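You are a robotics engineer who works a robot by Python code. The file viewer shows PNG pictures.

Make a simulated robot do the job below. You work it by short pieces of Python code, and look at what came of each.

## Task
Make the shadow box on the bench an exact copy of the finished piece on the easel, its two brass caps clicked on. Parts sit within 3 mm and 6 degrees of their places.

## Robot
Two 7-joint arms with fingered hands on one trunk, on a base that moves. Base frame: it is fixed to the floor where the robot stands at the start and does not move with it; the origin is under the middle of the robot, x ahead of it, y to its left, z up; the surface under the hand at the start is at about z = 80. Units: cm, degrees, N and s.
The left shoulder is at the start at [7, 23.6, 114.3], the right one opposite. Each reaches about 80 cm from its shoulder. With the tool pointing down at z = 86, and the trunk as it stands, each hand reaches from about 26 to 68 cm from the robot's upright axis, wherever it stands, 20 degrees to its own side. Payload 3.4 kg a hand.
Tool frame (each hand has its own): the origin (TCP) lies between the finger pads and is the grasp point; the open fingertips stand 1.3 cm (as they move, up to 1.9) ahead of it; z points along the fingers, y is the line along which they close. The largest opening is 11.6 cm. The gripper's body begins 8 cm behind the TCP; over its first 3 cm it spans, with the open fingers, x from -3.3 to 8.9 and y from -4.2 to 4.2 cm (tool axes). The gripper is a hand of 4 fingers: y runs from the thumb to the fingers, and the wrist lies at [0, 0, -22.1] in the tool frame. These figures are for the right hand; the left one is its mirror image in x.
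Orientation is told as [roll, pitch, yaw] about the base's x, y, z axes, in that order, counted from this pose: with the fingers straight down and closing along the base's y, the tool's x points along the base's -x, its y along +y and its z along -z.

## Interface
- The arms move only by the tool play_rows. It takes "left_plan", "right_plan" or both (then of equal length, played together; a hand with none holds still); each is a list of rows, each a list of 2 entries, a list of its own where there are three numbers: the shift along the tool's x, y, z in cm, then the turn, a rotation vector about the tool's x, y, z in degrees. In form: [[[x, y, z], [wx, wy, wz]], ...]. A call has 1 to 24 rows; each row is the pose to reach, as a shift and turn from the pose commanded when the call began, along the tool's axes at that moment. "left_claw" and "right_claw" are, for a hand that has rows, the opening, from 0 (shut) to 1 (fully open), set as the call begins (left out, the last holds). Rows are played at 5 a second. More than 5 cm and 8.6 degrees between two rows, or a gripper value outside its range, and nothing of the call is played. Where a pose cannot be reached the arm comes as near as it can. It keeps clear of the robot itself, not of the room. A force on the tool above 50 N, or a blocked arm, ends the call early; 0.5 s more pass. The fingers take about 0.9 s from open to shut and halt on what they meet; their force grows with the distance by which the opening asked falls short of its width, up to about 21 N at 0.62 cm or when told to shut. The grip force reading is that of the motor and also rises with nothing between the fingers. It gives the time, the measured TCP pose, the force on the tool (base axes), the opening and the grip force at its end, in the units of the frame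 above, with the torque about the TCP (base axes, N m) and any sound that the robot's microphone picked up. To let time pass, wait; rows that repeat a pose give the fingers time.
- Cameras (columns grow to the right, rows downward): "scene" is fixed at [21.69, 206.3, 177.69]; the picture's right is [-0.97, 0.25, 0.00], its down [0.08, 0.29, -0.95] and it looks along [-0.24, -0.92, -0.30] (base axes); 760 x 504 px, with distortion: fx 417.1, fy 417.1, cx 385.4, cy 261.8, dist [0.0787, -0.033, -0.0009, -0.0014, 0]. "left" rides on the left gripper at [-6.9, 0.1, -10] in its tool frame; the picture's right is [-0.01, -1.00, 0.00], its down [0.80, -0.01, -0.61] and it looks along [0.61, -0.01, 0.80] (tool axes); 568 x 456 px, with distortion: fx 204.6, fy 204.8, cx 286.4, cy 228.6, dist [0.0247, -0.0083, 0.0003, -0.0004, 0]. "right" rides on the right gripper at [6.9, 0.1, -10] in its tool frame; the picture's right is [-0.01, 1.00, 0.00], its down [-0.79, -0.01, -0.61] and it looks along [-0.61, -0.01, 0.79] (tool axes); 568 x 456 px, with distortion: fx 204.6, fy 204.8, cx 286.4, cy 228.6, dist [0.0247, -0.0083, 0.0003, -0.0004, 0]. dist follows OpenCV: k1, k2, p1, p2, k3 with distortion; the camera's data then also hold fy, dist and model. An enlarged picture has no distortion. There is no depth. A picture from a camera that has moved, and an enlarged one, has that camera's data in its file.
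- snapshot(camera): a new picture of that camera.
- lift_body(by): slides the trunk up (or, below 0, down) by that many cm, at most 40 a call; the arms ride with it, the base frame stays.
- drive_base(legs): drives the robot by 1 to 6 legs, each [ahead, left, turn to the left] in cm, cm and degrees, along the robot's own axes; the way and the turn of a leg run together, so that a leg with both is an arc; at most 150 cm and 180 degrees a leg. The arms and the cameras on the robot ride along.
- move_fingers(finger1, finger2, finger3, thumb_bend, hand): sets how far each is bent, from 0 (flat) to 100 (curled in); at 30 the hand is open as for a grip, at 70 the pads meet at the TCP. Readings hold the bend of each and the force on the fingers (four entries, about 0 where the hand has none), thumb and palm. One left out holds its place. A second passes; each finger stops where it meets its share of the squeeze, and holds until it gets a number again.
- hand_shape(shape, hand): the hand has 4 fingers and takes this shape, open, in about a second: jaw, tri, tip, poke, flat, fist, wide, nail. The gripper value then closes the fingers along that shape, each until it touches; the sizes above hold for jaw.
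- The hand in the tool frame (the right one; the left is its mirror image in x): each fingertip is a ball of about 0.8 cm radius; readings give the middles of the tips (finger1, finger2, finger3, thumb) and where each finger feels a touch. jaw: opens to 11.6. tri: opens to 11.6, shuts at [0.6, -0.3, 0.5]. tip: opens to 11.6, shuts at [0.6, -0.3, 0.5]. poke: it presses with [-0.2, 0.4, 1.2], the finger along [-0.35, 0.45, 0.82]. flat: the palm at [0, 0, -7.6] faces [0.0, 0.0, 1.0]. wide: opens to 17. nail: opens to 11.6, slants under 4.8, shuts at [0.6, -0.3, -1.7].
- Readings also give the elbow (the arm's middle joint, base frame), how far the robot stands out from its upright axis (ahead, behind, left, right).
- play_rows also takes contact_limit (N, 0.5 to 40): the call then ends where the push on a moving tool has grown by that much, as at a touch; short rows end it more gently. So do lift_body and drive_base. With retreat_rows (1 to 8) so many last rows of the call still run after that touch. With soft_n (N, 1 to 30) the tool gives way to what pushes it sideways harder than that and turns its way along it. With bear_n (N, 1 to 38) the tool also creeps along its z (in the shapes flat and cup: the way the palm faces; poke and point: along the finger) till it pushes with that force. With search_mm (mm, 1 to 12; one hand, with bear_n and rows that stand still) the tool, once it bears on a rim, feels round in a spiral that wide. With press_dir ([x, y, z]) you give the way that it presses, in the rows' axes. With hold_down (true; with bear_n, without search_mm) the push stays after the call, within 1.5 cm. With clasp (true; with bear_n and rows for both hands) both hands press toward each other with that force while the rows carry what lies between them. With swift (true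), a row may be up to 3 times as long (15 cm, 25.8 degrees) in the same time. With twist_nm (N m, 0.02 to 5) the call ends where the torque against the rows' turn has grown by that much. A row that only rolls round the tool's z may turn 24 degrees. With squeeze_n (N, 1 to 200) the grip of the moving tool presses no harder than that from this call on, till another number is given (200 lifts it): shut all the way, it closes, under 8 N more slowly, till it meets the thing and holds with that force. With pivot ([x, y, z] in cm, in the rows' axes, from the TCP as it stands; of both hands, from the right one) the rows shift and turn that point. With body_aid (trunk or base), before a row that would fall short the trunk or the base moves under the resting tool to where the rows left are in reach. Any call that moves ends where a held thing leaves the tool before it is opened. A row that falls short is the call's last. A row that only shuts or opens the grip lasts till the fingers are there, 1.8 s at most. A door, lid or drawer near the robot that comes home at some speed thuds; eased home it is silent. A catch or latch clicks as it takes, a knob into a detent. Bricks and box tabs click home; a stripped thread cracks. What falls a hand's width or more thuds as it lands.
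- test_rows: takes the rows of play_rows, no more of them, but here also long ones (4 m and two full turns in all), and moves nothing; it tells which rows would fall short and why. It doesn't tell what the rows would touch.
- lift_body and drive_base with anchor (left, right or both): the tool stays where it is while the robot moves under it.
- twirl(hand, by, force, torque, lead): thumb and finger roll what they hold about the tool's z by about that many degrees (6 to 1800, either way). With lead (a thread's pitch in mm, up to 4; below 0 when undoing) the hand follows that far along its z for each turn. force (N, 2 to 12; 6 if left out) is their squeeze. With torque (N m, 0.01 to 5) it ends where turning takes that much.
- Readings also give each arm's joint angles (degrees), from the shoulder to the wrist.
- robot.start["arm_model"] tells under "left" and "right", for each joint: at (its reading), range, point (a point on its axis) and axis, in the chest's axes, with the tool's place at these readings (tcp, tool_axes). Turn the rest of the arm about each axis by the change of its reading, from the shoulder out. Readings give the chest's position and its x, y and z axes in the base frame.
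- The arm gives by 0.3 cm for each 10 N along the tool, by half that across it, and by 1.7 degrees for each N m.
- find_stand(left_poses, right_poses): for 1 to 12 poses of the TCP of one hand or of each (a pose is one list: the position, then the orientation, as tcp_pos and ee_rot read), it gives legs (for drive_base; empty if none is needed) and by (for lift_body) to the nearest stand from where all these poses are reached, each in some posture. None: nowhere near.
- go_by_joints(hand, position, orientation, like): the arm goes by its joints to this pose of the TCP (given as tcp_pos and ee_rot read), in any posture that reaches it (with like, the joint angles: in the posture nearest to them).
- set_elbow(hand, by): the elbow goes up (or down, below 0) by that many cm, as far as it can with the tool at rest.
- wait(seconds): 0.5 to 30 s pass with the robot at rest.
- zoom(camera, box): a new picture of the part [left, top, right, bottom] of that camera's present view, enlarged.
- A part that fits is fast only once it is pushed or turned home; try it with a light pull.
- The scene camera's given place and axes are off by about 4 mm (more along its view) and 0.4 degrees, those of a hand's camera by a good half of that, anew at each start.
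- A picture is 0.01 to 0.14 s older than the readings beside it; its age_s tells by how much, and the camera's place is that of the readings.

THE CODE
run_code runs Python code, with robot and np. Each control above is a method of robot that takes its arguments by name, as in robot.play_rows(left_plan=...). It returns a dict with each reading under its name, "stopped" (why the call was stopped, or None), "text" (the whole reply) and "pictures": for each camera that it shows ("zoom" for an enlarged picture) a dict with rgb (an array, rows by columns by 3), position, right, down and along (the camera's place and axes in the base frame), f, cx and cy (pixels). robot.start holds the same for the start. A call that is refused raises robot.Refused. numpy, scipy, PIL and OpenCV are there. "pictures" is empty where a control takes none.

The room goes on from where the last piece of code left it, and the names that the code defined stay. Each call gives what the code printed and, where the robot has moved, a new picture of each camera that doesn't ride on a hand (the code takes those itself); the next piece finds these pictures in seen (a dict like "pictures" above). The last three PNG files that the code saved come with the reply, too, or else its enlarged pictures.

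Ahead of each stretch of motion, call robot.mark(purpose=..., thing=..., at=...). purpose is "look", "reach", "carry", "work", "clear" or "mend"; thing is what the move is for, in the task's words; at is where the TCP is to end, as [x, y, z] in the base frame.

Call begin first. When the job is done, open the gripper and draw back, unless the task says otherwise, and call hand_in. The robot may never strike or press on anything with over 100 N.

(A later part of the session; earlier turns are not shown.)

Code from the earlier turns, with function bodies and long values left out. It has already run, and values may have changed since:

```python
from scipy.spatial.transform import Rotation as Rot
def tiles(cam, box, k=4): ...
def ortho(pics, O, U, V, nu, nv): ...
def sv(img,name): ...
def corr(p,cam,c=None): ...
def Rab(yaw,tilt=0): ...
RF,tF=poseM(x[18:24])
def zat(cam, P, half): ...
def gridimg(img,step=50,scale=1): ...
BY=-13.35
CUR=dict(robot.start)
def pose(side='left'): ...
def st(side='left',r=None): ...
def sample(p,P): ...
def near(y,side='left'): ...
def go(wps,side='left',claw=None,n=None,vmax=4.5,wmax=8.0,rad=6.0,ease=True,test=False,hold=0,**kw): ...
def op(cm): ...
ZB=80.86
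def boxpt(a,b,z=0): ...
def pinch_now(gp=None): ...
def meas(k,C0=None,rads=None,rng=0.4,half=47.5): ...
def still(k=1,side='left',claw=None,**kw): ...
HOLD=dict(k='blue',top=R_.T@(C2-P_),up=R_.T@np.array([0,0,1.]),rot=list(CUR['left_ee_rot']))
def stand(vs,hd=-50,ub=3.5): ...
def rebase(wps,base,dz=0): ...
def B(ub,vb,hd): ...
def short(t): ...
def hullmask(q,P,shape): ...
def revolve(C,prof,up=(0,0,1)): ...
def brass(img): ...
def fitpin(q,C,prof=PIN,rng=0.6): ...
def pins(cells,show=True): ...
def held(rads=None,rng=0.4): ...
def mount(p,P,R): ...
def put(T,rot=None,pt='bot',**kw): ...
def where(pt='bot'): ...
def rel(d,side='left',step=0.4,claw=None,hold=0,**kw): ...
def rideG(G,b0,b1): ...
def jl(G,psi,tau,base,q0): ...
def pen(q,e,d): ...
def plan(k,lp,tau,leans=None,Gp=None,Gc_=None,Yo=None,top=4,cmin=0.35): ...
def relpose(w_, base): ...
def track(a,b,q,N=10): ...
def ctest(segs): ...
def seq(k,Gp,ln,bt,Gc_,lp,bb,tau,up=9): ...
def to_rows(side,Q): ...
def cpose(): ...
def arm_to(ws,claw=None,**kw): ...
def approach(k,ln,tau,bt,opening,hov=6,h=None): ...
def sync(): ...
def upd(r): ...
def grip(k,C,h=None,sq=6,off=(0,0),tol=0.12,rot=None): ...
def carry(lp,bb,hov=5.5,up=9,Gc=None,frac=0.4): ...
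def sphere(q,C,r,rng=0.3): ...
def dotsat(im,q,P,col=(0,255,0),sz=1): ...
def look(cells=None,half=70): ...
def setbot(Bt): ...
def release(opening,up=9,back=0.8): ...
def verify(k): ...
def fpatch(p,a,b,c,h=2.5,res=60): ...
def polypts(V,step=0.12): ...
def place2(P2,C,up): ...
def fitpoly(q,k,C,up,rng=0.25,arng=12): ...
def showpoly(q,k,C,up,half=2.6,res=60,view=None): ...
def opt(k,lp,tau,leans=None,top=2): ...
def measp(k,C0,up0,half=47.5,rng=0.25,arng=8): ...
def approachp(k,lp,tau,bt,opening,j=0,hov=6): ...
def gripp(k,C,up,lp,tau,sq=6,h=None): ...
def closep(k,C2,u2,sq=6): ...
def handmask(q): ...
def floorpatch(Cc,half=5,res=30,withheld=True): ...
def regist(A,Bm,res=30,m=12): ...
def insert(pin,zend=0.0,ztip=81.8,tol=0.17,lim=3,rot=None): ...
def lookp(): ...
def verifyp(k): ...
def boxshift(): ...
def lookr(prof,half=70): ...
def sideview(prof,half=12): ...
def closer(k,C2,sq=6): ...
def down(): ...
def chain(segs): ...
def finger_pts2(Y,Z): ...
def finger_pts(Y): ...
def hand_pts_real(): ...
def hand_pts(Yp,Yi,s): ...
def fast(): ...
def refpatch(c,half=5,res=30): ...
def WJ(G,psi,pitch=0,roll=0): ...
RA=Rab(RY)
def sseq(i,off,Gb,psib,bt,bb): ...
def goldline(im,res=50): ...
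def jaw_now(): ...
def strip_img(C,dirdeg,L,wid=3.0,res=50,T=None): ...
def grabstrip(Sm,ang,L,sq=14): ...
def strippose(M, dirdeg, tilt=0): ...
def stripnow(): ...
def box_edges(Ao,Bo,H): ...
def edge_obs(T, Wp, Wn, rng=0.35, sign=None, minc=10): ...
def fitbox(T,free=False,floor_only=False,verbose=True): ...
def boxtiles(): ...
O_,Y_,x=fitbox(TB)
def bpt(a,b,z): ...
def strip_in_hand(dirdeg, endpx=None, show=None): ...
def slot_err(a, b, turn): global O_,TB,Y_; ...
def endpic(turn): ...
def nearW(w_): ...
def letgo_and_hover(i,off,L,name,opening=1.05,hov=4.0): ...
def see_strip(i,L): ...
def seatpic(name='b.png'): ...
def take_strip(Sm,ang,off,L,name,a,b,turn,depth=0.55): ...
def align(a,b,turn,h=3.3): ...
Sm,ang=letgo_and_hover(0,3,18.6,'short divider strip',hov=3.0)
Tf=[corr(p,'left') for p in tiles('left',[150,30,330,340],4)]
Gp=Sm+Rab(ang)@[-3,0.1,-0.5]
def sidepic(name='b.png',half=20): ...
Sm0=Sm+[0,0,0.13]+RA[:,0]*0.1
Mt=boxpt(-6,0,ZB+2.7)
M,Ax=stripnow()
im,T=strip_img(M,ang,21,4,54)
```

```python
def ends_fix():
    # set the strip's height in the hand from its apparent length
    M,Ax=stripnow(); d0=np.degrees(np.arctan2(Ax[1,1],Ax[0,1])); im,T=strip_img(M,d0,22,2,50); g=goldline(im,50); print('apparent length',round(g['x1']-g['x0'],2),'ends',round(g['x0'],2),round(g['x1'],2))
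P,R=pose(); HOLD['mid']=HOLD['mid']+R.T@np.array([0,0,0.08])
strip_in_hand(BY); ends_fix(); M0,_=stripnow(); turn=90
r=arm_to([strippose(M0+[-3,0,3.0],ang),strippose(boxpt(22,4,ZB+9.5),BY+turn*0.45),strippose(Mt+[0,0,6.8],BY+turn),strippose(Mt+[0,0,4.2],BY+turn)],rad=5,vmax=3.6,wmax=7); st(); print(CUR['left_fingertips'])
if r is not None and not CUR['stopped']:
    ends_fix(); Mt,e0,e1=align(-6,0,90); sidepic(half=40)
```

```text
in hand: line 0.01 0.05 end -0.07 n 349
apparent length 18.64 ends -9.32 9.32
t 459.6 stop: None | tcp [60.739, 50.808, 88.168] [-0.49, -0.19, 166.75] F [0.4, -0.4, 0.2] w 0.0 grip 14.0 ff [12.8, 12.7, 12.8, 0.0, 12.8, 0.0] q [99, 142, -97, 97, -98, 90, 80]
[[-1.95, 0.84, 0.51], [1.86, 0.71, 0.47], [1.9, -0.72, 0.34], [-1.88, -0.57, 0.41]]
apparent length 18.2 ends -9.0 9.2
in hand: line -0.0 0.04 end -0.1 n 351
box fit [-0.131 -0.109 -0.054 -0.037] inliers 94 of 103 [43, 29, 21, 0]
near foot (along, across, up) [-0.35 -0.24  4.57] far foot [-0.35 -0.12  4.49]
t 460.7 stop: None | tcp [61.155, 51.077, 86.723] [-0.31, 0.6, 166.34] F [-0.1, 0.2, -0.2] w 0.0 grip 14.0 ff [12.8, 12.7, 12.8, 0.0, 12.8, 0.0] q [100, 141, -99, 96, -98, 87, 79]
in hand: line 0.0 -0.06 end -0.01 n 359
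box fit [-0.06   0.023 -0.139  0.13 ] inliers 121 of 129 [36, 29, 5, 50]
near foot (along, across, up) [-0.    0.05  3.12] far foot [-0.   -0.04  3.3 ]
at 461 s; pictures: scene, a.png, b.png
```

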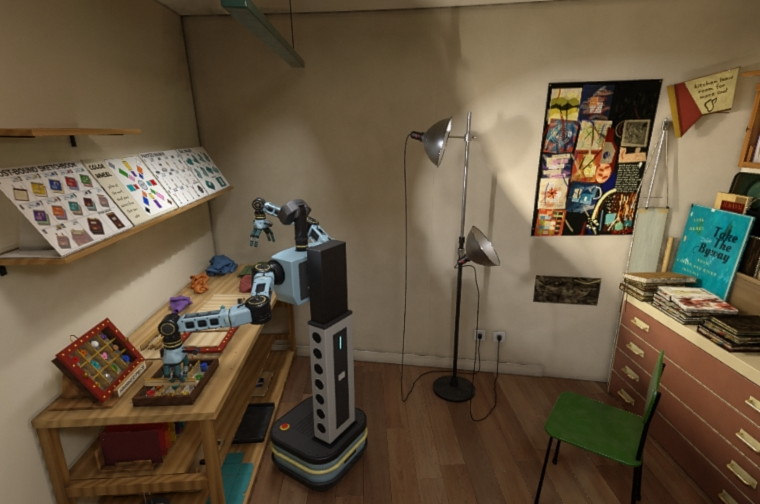

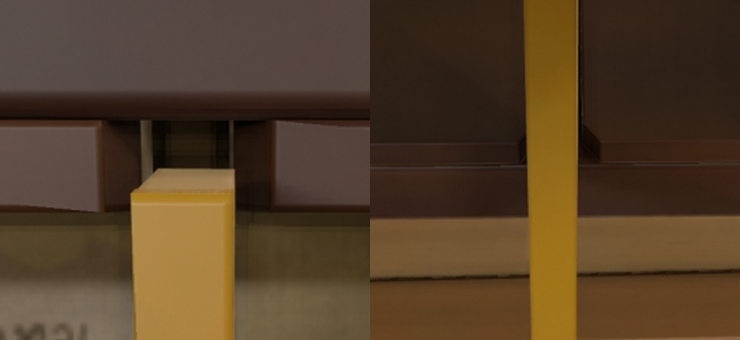

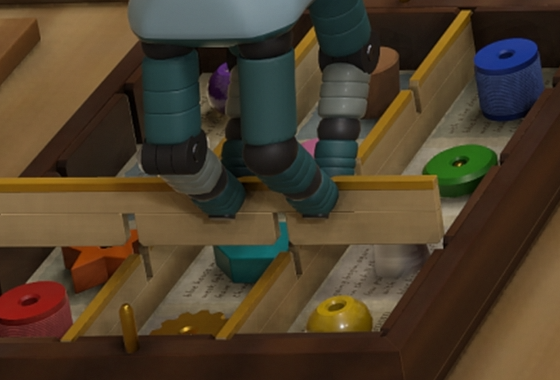

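```python
def strip_in_hand(dirdeg,endpx=None,show=None):
    L=HOLD['L']; M,Ax=stripnow(); d0=np.degrees(np.arctan2(Ax[1,1],Ax[0,1])); im,T=strip_img(M,d0,L+2.4,4,50); g=goldline(im,50)
    Ra=Rab(d0+g['ang']); M2=M+Rab(d0)[:,1]*g['off']; q=T[0]
    E0=M2-Ax[:,0]*L/2
    if (q['position']-E0)@Ax[:,0]<0: E0=E0-Ax[:,2]*2.62
    ts=np.arange(-0.4,0.4,0.01)
    pr=np.mean([sample(q,(E0+Ra[:,1]*b+ts[:,None]*Ra[:,0])[None])[0] for b in(-.07,0,.07)],0); gr=np.gradient(np.log(pr.mean(1)+10)); de=ts[gr.argmax()]
    P,R=pose(); M2=M2+Ra[:,0]*de; HOLD['mid']=R.T@(M2-P); HOLD['ax']=R.T@Rot.from_euler('z',g['ang'],degrees=True).as_matrix()@Ax
    print('in hand: line',round(g['off'],2),round(g['ang'],2),'end',round(de,2),'n',g['n']); return T
strip_in_hand(BY); Mt,e0,e1=slot_err(-6,0,90)
Rs=Rab(Y_+90); c=-(e0+e1)/2*[1,1,0]
rel(Rs@c*0.8+[0,0,-0.5],step=0.25,contact_limit=3.5); st(); Mt,e0,e1=slot_err(-6,0,90); endpic(90)
```

```text
in hand: line -0.0 0.03 end 0.08 n 357
box fit [-0.059  0.023 -0.139  0.13 ] inliers 122 of 130 [37, 29, 5, 50]
near foot (along, across, up) [0.08 0.04 3.12] far foot [ 0.08 -0.03  3.3 ]
t 461.8 stop: None | tcp [61.268, 51.062, 86.318] [-0.41, 0.63, 166.43] F [-0.8, 1.1, 0.0] w 0.0 grip 14.0 ff [13.0, 13.1, 13.2, 0.0, 12.8, 0.1] q [100, 142, -100, 96, -98, 86, 79]
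box fit [ 0.08   0.042 -0.113  0.126] inliers 120 of 144 [22, 28, 21, 48]
near foot (along, across, up) [ 0.06 -0.    2.69] far foot [ 0.06 -0.05  2.87]
at 462 s; pictures: scene, a.png
```

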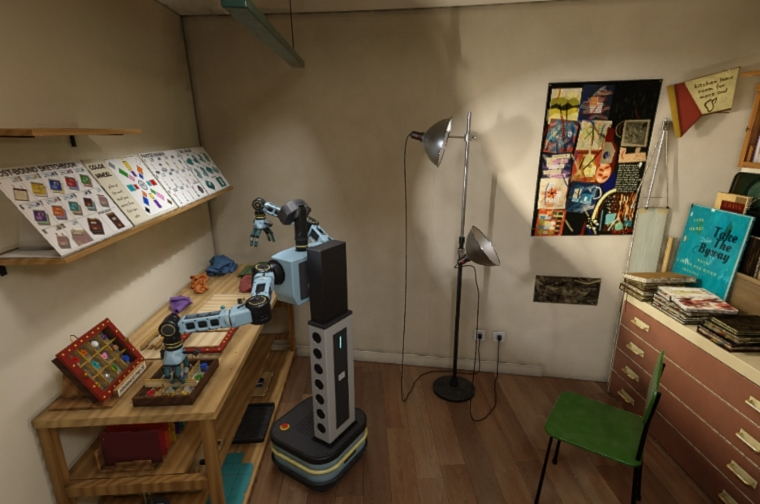

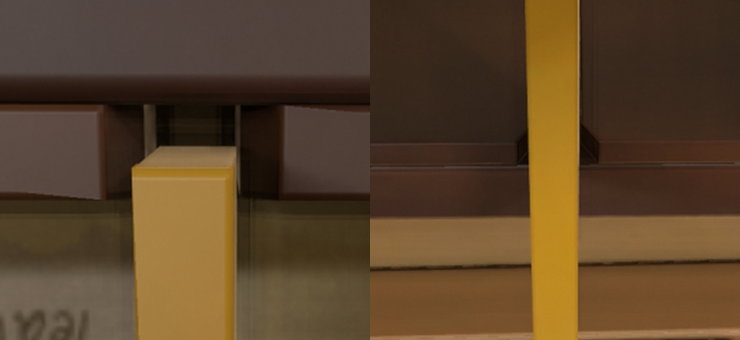

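```python
import inspect
robot.mark(purpose='carry',thing='short divider strip',at=(np.array(CUR['left_tcp_pos'])+[0,0,-2.4]).round(1).tolist())
rel([0,0,-2.4],step=0.3,contact_limit=3.5); st()
strip_in_hand(BY); Mt,e0,e1=slot_err(-6,0,90); seatpic(); endpic(90)
```

```text
t 463.8 stop: None | tcp [61.223, 51.143, 83.921] [-0.36, 0.66, 166.52] F [0.0, -1.3, 0.8] w 0.0 grip 13.6 ff [14.6, 13.3, 13.9, 0.0, 12.9, 0.1] q [101, 141, -104, 95, -99, 84, 79]
in hand: line 0.03 0.04 end 0.01 n 387
box fit [ 0.032  0.012 -0.095  0.079] inliers 91 of 118 [9, 27, 12, 42]
near foot (along, across, up) [0.05 0.11 0.27] far foot [0.05 0.12 0.46]
at 464 s; pictures: scene, b.png, a.png
```

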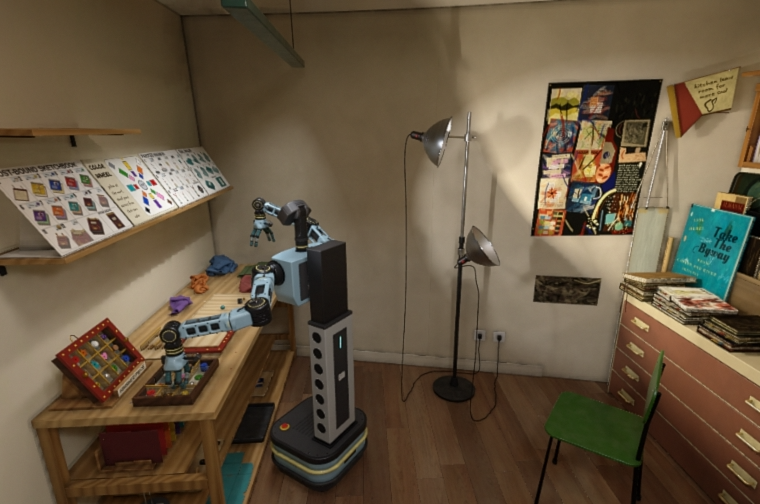

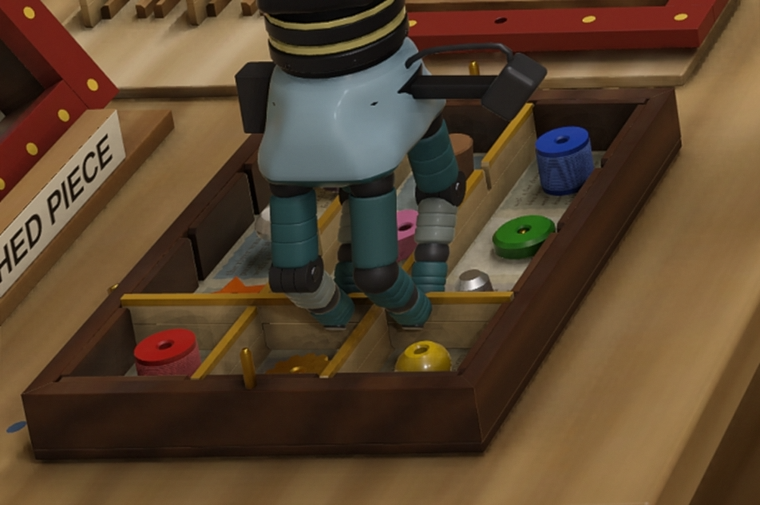

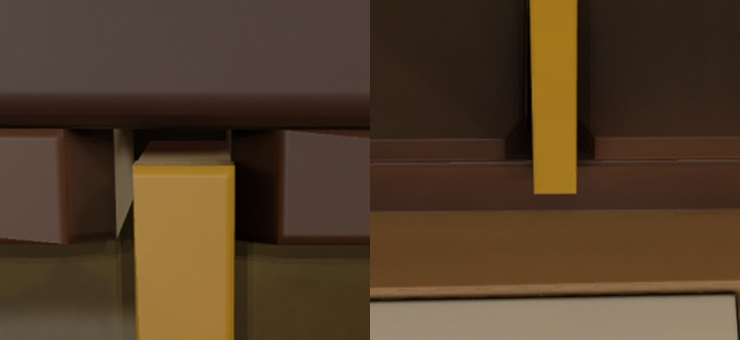

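```python
Sm,ang=letgo_and_hover(2,3,18.6,'short divider strip'); print(Sm,ang)
seatpic()
```

```text
t 465.0 stop: None | tcp [61.122, 51.009, 83.906] [-0.5, 0.7, 166.38] F [-0.2, -0.2, 0.6] w 0.92 grip 0.0 ff [0.1, 0.0, 0.1, 0.1, 0.1, 0.0] q [101, 141, -104, 95, -100, 83, 79]
t 468.6 stop: None | tcp [76.784, 7.677, 87.689] [0.17, 0.32, 78.02] F [0.1, 0.8, -0.6] w 0.94 grip 0.0 ff [0.0, 0.0, 0.0, 0.0, 0.0, 0.1] q [93, 69, -103, 73, -86, 81, 40]
{'off': 0.07, 'ang': 0.1, 'x0': -9.41, 'x1': 9.18, 'w': 0.43, 'n': 212.0, 'gaps': None}
[76.1326227   4.78271231 83.62      ] -12.099062488925714
at 469 s; pictures: scene, a.png, b.png
```

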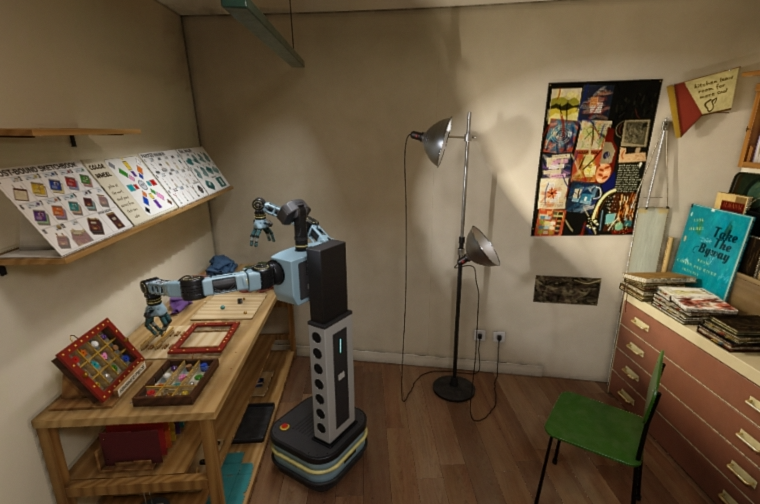

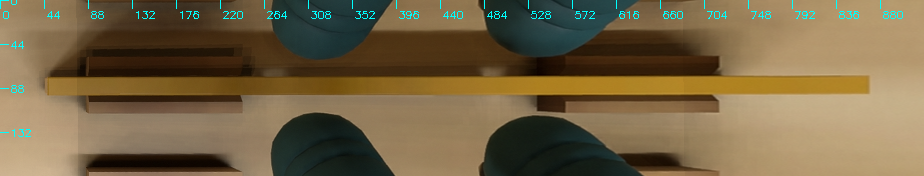

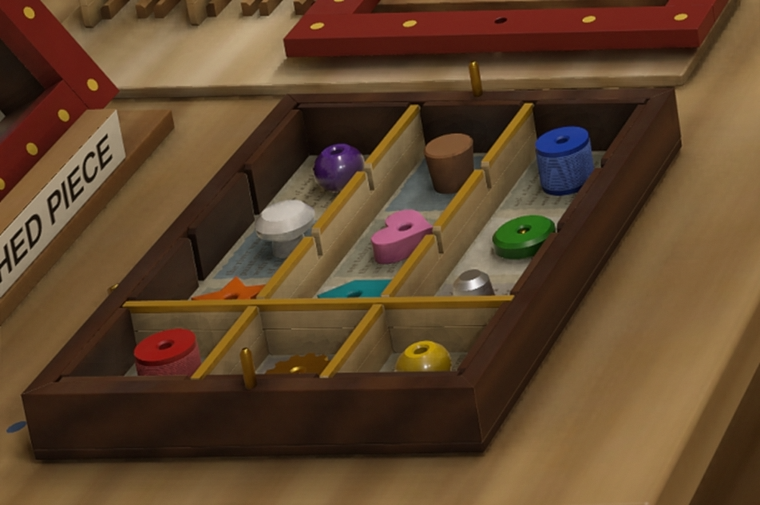

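```python
ok=take_strip(Sm,ang,3,18.6,'short divider strip',0,0,90); print(ok)
if ok: Mt,e0,e1=align(0,0,90)
seatpic()
```

```text
t 470.8 stop: None | tcp [76.759, 7.756, 83.464] [-0.22, -0.22, 77.99] F [0.2, -0.2, 0.4] w 0.94 grip 0.1 ff [0.1, 0.0, 0.0, 0.1, 0.1, 0.1] q [88, 67, -104, 72, -86, 75, 40]
off [-0.04 -0.01 -0.06]
t 471.8 stop: None | tcp [76.714, 7.767, 83.434] [-0.19, -0.22, 78.0] F [-1.3, 1.2, -0.3] w 0.2 grip 14.5 ff [14.1, 12.8, 13.2, 0.0, 12.8, 0.1] q [88, 67, -104, 72, -86, 75, 40]
[[-1.83, 0.66, 0.55], [1.87, 0.72, 0.5], [1.88, -0.77, 0.44], [-1.84, -0.82, 0.37]]
moved -0.0 -0.09
t 473.5 stop: None | tcp [76.751, 7.751, 86.329] [-0.18, -0.18, 78.0] F [-0.4, 0.0, -0.7] w 0.21 grip 14.1 ff [13.5, 12.6, 12.9, 0.0, 13.2, 0.0] q [91, 69, -102, 74, -87, 79, 40]
in hand: line -0.02 -0.46 end 0.04 n 437
t 477.0 stop: None | tcp [59.635, 45.231, 87.71] [-0.26, -0.42, 166.94] F [0.5, -0.5, 0.4] w 0.21 grip 13.6 ff [13.2, 12.5, 12.6, 0.1, 12.9, 0.1] q [98, 143, -98, 109, -97, 89, 91]
True
in hand: line 0.01 -0.01 end -0.13 n 402
box fit [-0.12  -0.018 -0.184  0.127] inliers 160 of 166 [46, 46, 2, 65]
near foot (along, across, up) [-0.05  0.22  4.44] far foot [-0.06  0.06  4.38]
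t 478.0 stop: None | tcp [59.818, 45.157, 86.795] [-0.11, 0.12, 167.57] F [-0.4, 0.0, -0.2] w 0.21 grip 14.0 ff [13.1, 12.5, 12.6, 0.1, 12.9, 0.0] q [98, 143, -100, 109, -98, 87, 91]
in hand: line -0.0 0.0 end 0.0 n 401
box fit [ 0.01   0.094 -0.045  0.259] inliers 180 of 196 [48, 47, 19, 65]
near foot (along, across, up) [ 0.06 -0.    3.33] far foot [ 0.06 -0.    3.44]
at 478 s; pictures: scene, a.png, b.png
```

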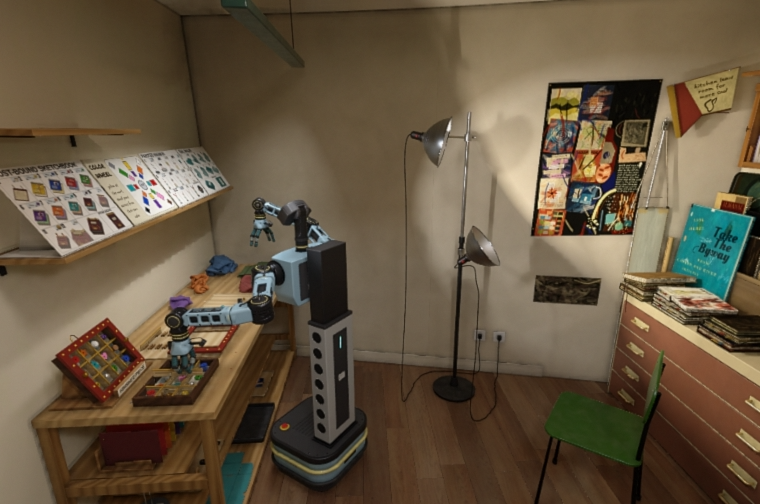

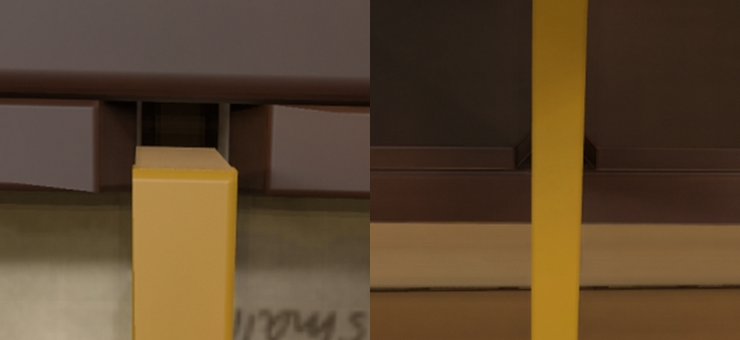

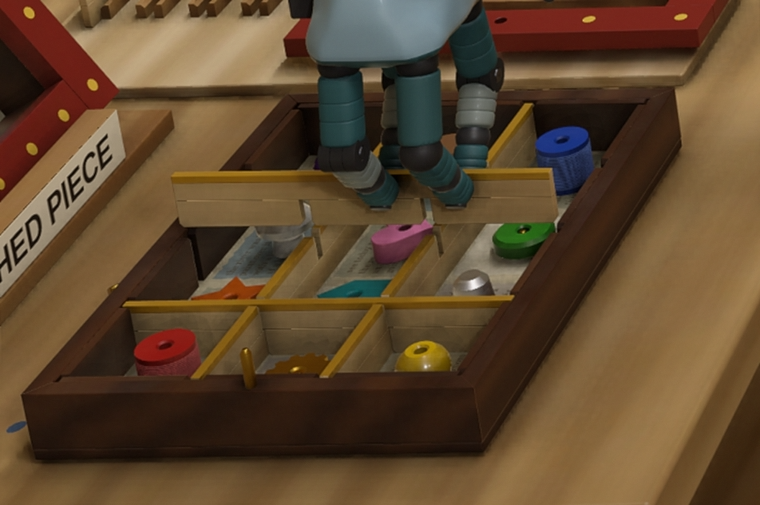

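```python
robot.mark(purpose='carry',thing='short divider strip',at=(np.array(CUR['left_tcp_pos'])+[0,0,-2.9]).round(1).tolist())
rel([0,0,-2.9],step=0.3,contact_limit=3.5); st()
strip_in_hand(BY); Mt,e0,e1=slot_err(0,0,90); seatpic(); endpic(90)
```

```text
t 480.0 stop: stopped in row 7 (left hand): the force on the tool changed by as much as was asked; the commanded pose now lies on the row's line, as far along as the tool got | tcp [59.645, 45.037, 85.253] [-0.18, 0.52, 167.43] F [0.5, 1.0, -0.6] w 0.21 grip 14.0 ff [13.0, 12.0, 12.8, 0.0, 12.3, 0.0] q [100, 144, -103, 108, -100, 85, 91]
in hand: line -0.04 -0.29 end 0.03 n 389
box fit [-0.107 -0.073 -0.088  0.052] inliers 161 of 179 [37, 46, 19, 58]
near foot (along, across, up) [0.05 0.03 1.78] far foot [ 0.05 -0.04  2.02]
at 480 s; pictures: scene, b.png, a.png
```

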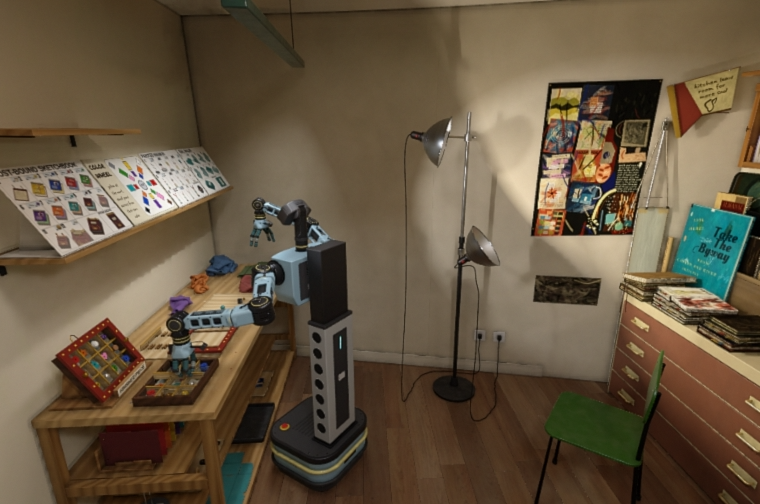

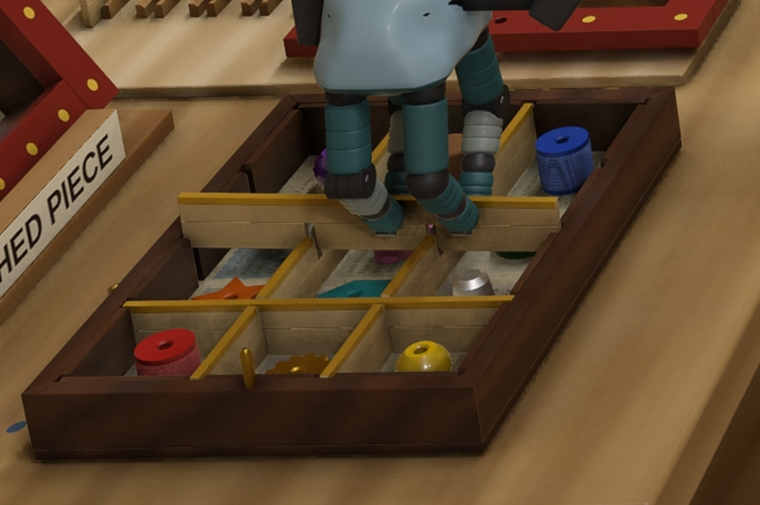

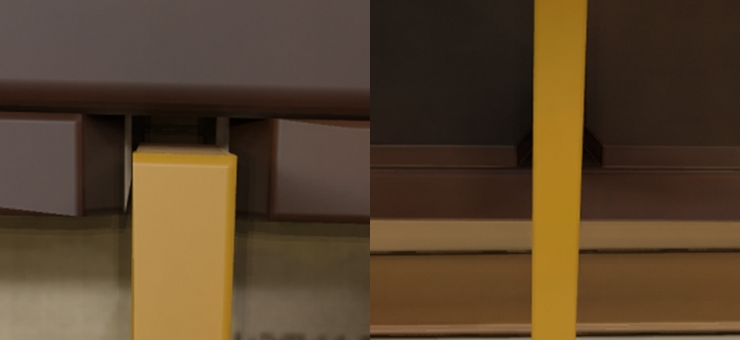

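```python
rel([0,0,-1.45],step=0.3,contact_limit=4.5); st()
strip_in_hand(BY); Mt,e0,e1=slot_err(0,0,90); seatpic(); endpic(90)
```

```text
t 481.3 stop: stopped in row 4 (left hand): the force on the tool changed by as much as was asked; the commanded pose now lies on the row's line, as far along as the tool got | tcp [59.741, 45.146, 84.889] [-0.17, 0.49, 167.5] F [-2.0, 1.2, 0.3] w 0.21 grip 14.7 ff [13.1, 12.0, 13.0, 0.1, 12.4, 0.0] q [100, 143, -104, 108, -100, 85, 91]
in hand: line -0.0 0.08 end 0.0 n 383
box fit [-0.01   0.041  0.028  0.118] inliers 158 of 175 [37, 43, 21, 56]
near foot (along, across, up) [0.05 0.01 1.31] far foot [ 0.04 -0.03  1.54]
at 481 s; pictures: scene, b.png, a.png
```

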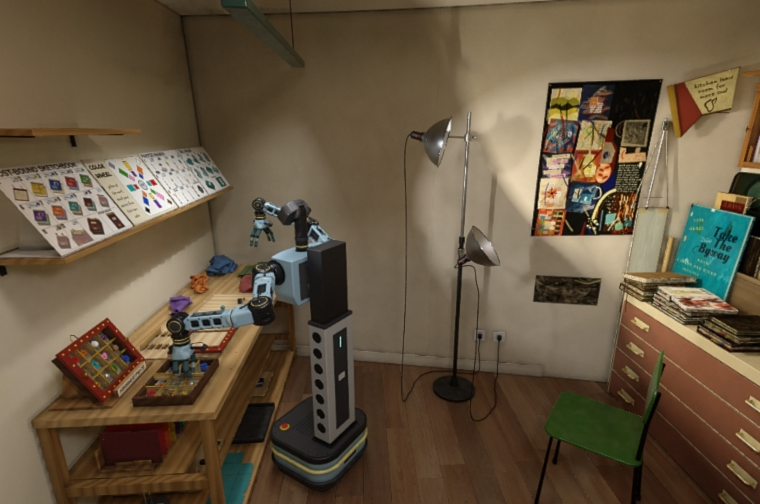

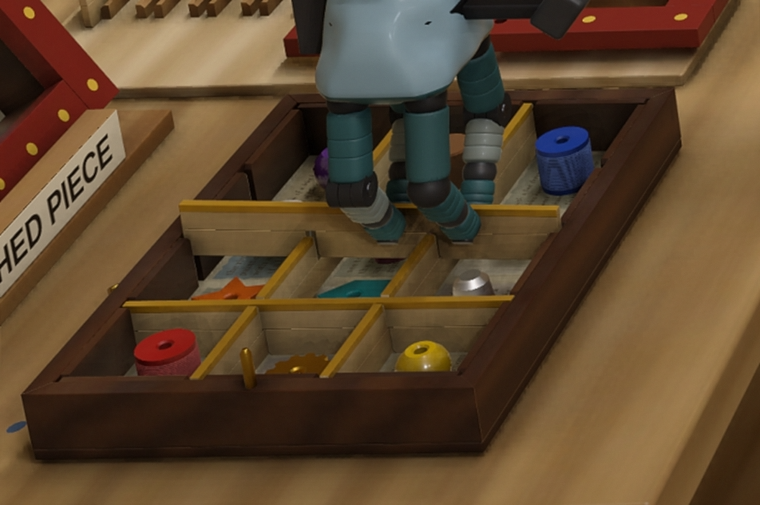

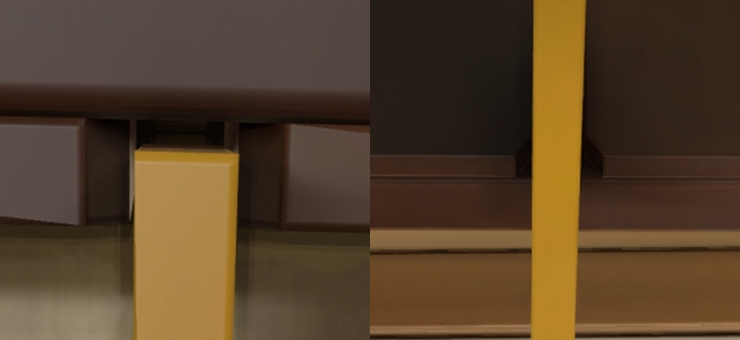

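```python
a=zat('scene',boxpt(0,3,ZB+2.8),8); b=zat('scene',boxpt(0,-3,ZB+2.8),8)
c=zat('left',bpt(0,-3,2.8),30); d=zat('left',bpt(0,3,2.8),30)
from PIL import Image
def rs(x,h=400): 
    return np.array(Image.fromarray(x).resize((int(x.shape[1]*h/x.shape[0]),h)))
r1=np.hstack([rs(a['rgb'],360),rs(b['rgb'],360)]); r2=np.hstack([rs(c['rgb']),rs(d['rgb'])])
sv(r1,'a.png'); sv(r2,'b.png')
```

```text
at 481 s; pictures: a.png, b.png
```

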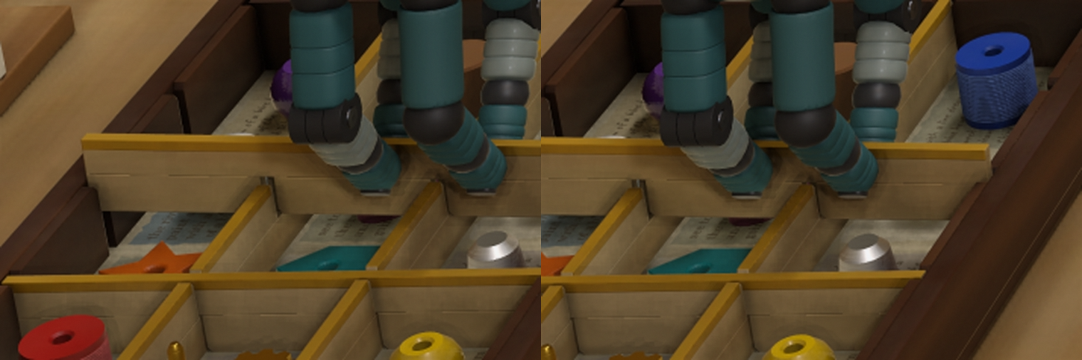

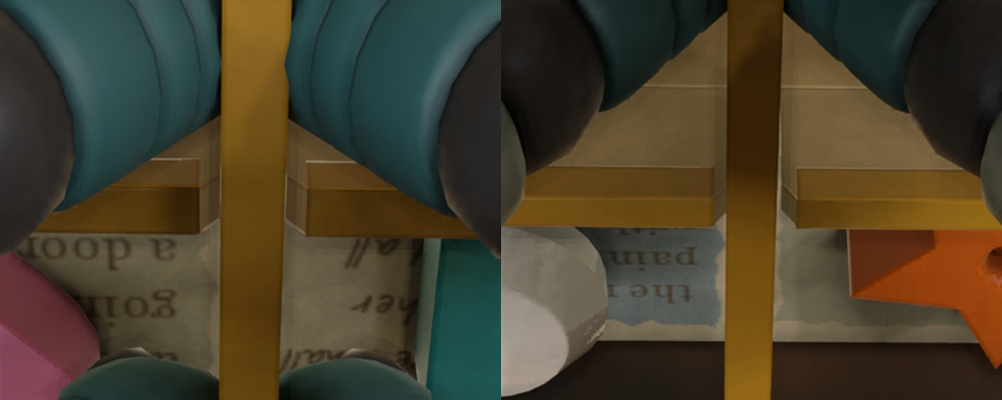

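```python
bdir=Rab(Y_+90)[:,0]; print(bdir)
rel(-0.08*bdir+[0,0,-0.95],step=0.24,contact_limit=6); st()
strip_in_hand(BY); Mt,e0,e1=slot_err(0,0,90); seatpic()
```

```text
[ 0.97344954 -0.2289017   0.        ]
t 482.7 stop: None | tcp [59.736, 45.105, 83.782] [-0.1, 0.43, 167.41] F [-1.0, -0.6, 0.4] w 0.21 grip 13.3 ff [13.2, 12.1, 13.1, 0.0, 12.3, 0.0] q [96, 142, -105, 108, -98, 80, 92]
in hand: line 0.0 0.01 end 0.03 n 411
box fit [-0.007 -0.003 -0.135 -0.011] inliers 129 of 143 [31, 41, 6, 50]
near foot (along, across, up) [ 0.06 -0.    0.37] far foot [ 0.06 -0.03  0.58]
at 483 s; pictures: scene, b.png
```

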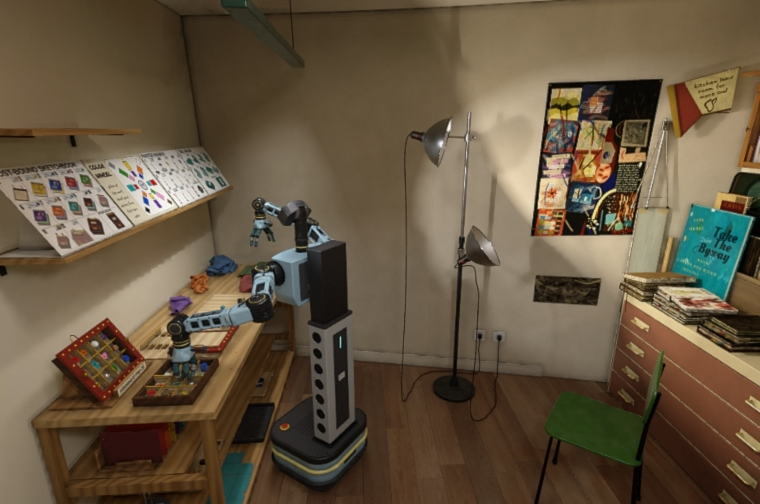

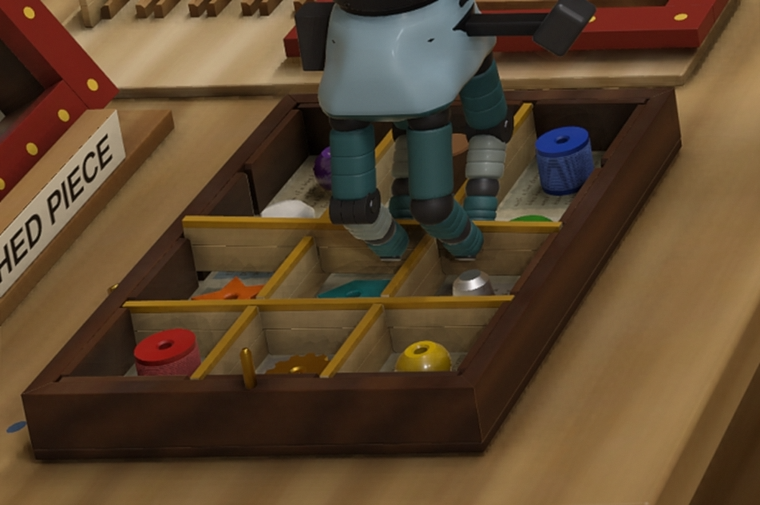

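```python
Sm,ang=letgo_and_hover(4,3,18.6,'short divider strip'); print(Sm,ang)
seatpic()
```

```text
t 483.9 stop: None | tcp [59.756, 45.102, 83.765] [-0.11, 0.37, 167.35] F [-0.4, 0.0, 0.4] w 1.07 grip 0.1 ff [0.0, 0.0, 0.1, 0.0, 0.0, 0.0] q [96, 142, -105, 108, -98, 80, 92]
t 487.8 stop: None | tcp [82.644, 6.373, 87.618] [0.3, 0.07, 78.12] F [-0.1, -0.5, -0.4] w 1.09 grip 0.0 ff [0.0, 0.0, 0.1, 0.0, 0.0, 0.0] q [87, 54, -96, 44, -85, 84, 25]
{'off': 0.07, 'ang': 0.02, 'x0': -9.45, 'x1': 9.14, 'w': 0.45, 'n': 234.0, 'gaps': None}
[81.99386462  3.51546695 83.62      ] -12.181312911547
at 488 s; pictures: scene, a.png, b.png
```

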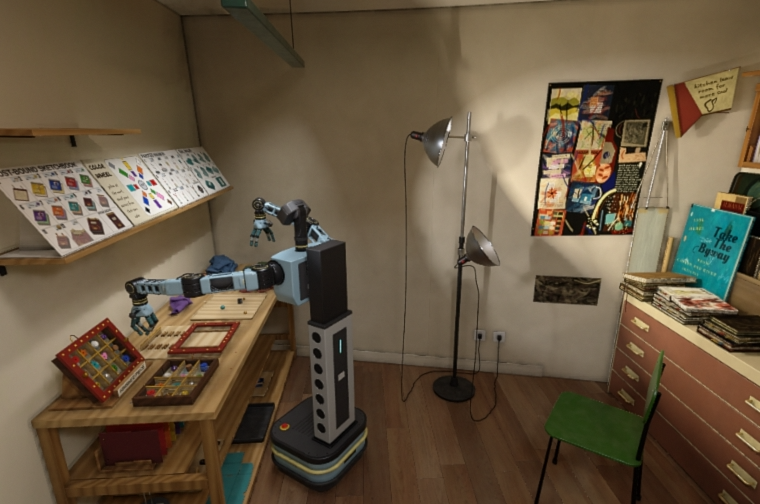

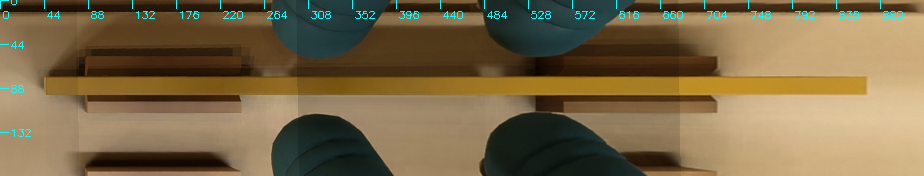

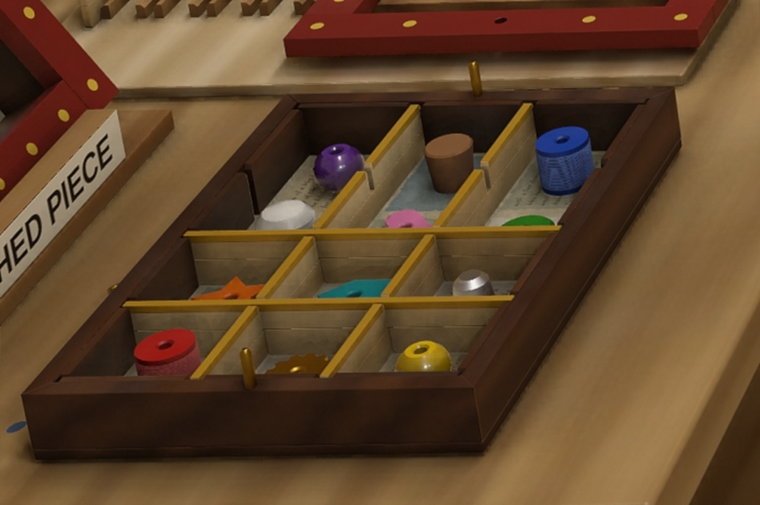

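```python
ok=take_strip(Sm,ang,3,18.6,'short divider strip',6,0,-90); print(ok)
if ok: Mt,e0,e1=align(6,0,-90)
seatpic()
```

```text
t 489.9 stop: None | tcp [82.628, 6.473, 83.471] [-0.07, 0.0, 77.6] F [-0.3, 0.3, -0.2] w 1.09 grip 0.0 ff [0.1, 0.0, 0.0, 0.0, 0.0, 0.0] q [82, 52, -96, 42, -84, 79, 24]
off [-0.02 -0.   -0.05]
t 491.0 stop: None | tcp [82.617, 6.462, 83.451] [-0.08, 0.01, 77.58] F [0.2, -0.7, -0.3] w 0.27 grip 13.7 ff [11.7, 11.2, 10.9, 0.0, 11.3, 0.1] q [82, 52, -96, 42, -84, 78, 24]
[[-1.85, 0.72, 0.4], [1.83, 0.67, 0.35], [1.94, -0.79, 0.45], [-1.92, -0.78, 0.37]]
moved 0.08 -0.11
t 492.7 stop: None | tcp [82.532, 6.543, 86.38] [-0.19, -0.08, 77.59] F [-0.3, -0.1, -0.8] w 0.31 grip 14.3 ff [12.9, 12.1, 12.3, 0.0, 12.6, 0.1] q [86, 54, -95, 45, -86, 82, 25]
in hand: line -0.04 -0.2 end 0.13 n 436
t 496.2 stop: None | tcp [64.227, 38.015, 87.703] [-0.24, 0.36, -13.24] F [-0.7, 0.3, -0.4] w 0.28 grip 14.1 ff [12.6, 12.2, 12.3, 0.0, 12.6, 0.1] q [91, 129, -97, 108, -92, 84, -76]
True
in hand: line 0.0 -0.06 end -0.16 n 376
box fit [-0.009  0.02  -0.027 -0.003] inliers 77 of 127 [29, 13, 7, 27]
near foot (along, across, up) [-0.04  0.02  4.2 ] far foot [-0.04  0.01  4.32]
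t 497.1 stop: None | tcp [64.17, 38.033, 86.771] [-0.08, 0.25, -13.19] F [0.1, 0.2, -0.6] w 0.3 grip 13.4 ff [12.5, 12.4, 12.4, 0.1, 12.4, 0.0] q [90, 129, -99, 108, -93, 82, -76]
in hand: line -0.0 -0.02 end 0.01 n 382
box fit [0.201 0.033 0.019 0.086] inliers 105 of 120 [29, 17, 38, 20]
near foot (along, across, up) [0.23 0.08 3.24] far foot [0.23 0.05 3.31]
at 497 s; pictures: scene, a.png, b.png
```

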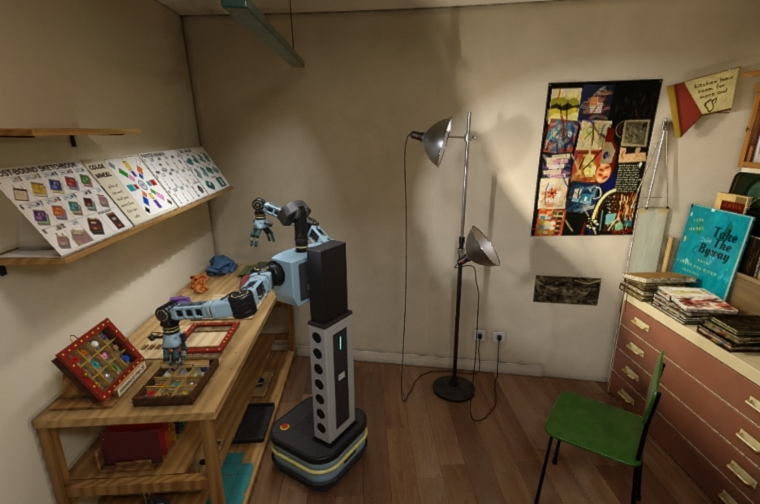

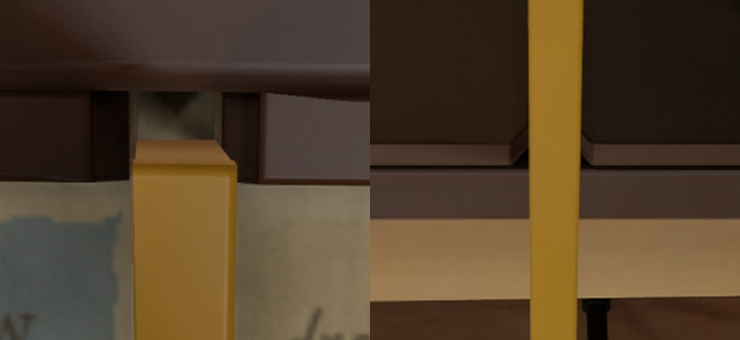

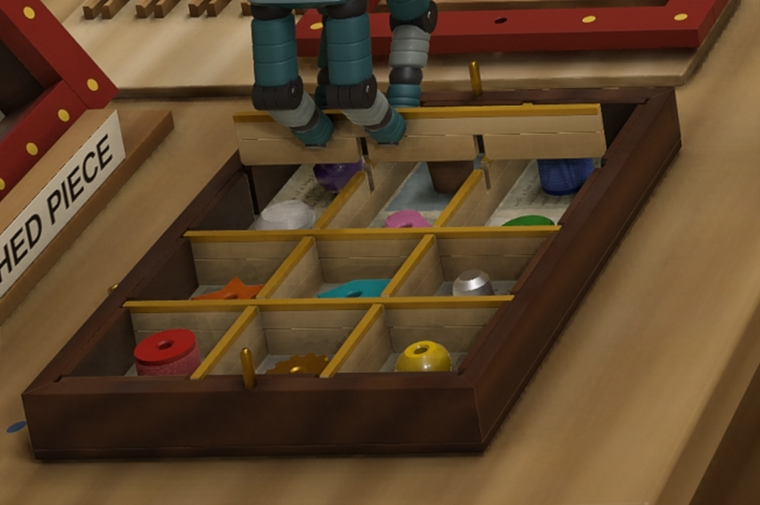

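```python
sdir=Rab(Y_-90)[:,0]; print(sdir)
robot.mark(purpose='carry',thing='short divider strip',at=(np.array(CUR['left_tcp_pos'])+[0,0,-2.4]).round(1).tolist())
rel(-0.05*sdir+[0,0,-2.4],step=0.3,contact_limit=4.5); st()
strip_in_hand(BY); Mt,e0,e1=slot_err(6,0,-90); seatpic(); endpic(-90)
```

```text
[-0.97332426  0.22943385  0.        ]
t 499.3 stop: None | tcp [64.237, 37.848, 84.386] [-0.15, 0.3, -13.07] F [0.8, 0.5, 1.4] w 0.3 grip 14.6 ff [12.9, 12.7, 12.3, 0.0, 12.1, 0.0] q [91, 128, -103, 107, -94, 78, -76]
in hand: line -0.0 0.02 end 0.0 n 384
box fit [ 0.114 -0.096 -0.061  0.206] inliers 85 of 106 [28, 9, 31, 16]
near foot (along, across, up) [0.08 0.1  0.92] far foot [0.08 0.08 1.02]
at 499 s; pictures: scene, b.png, a.png
```

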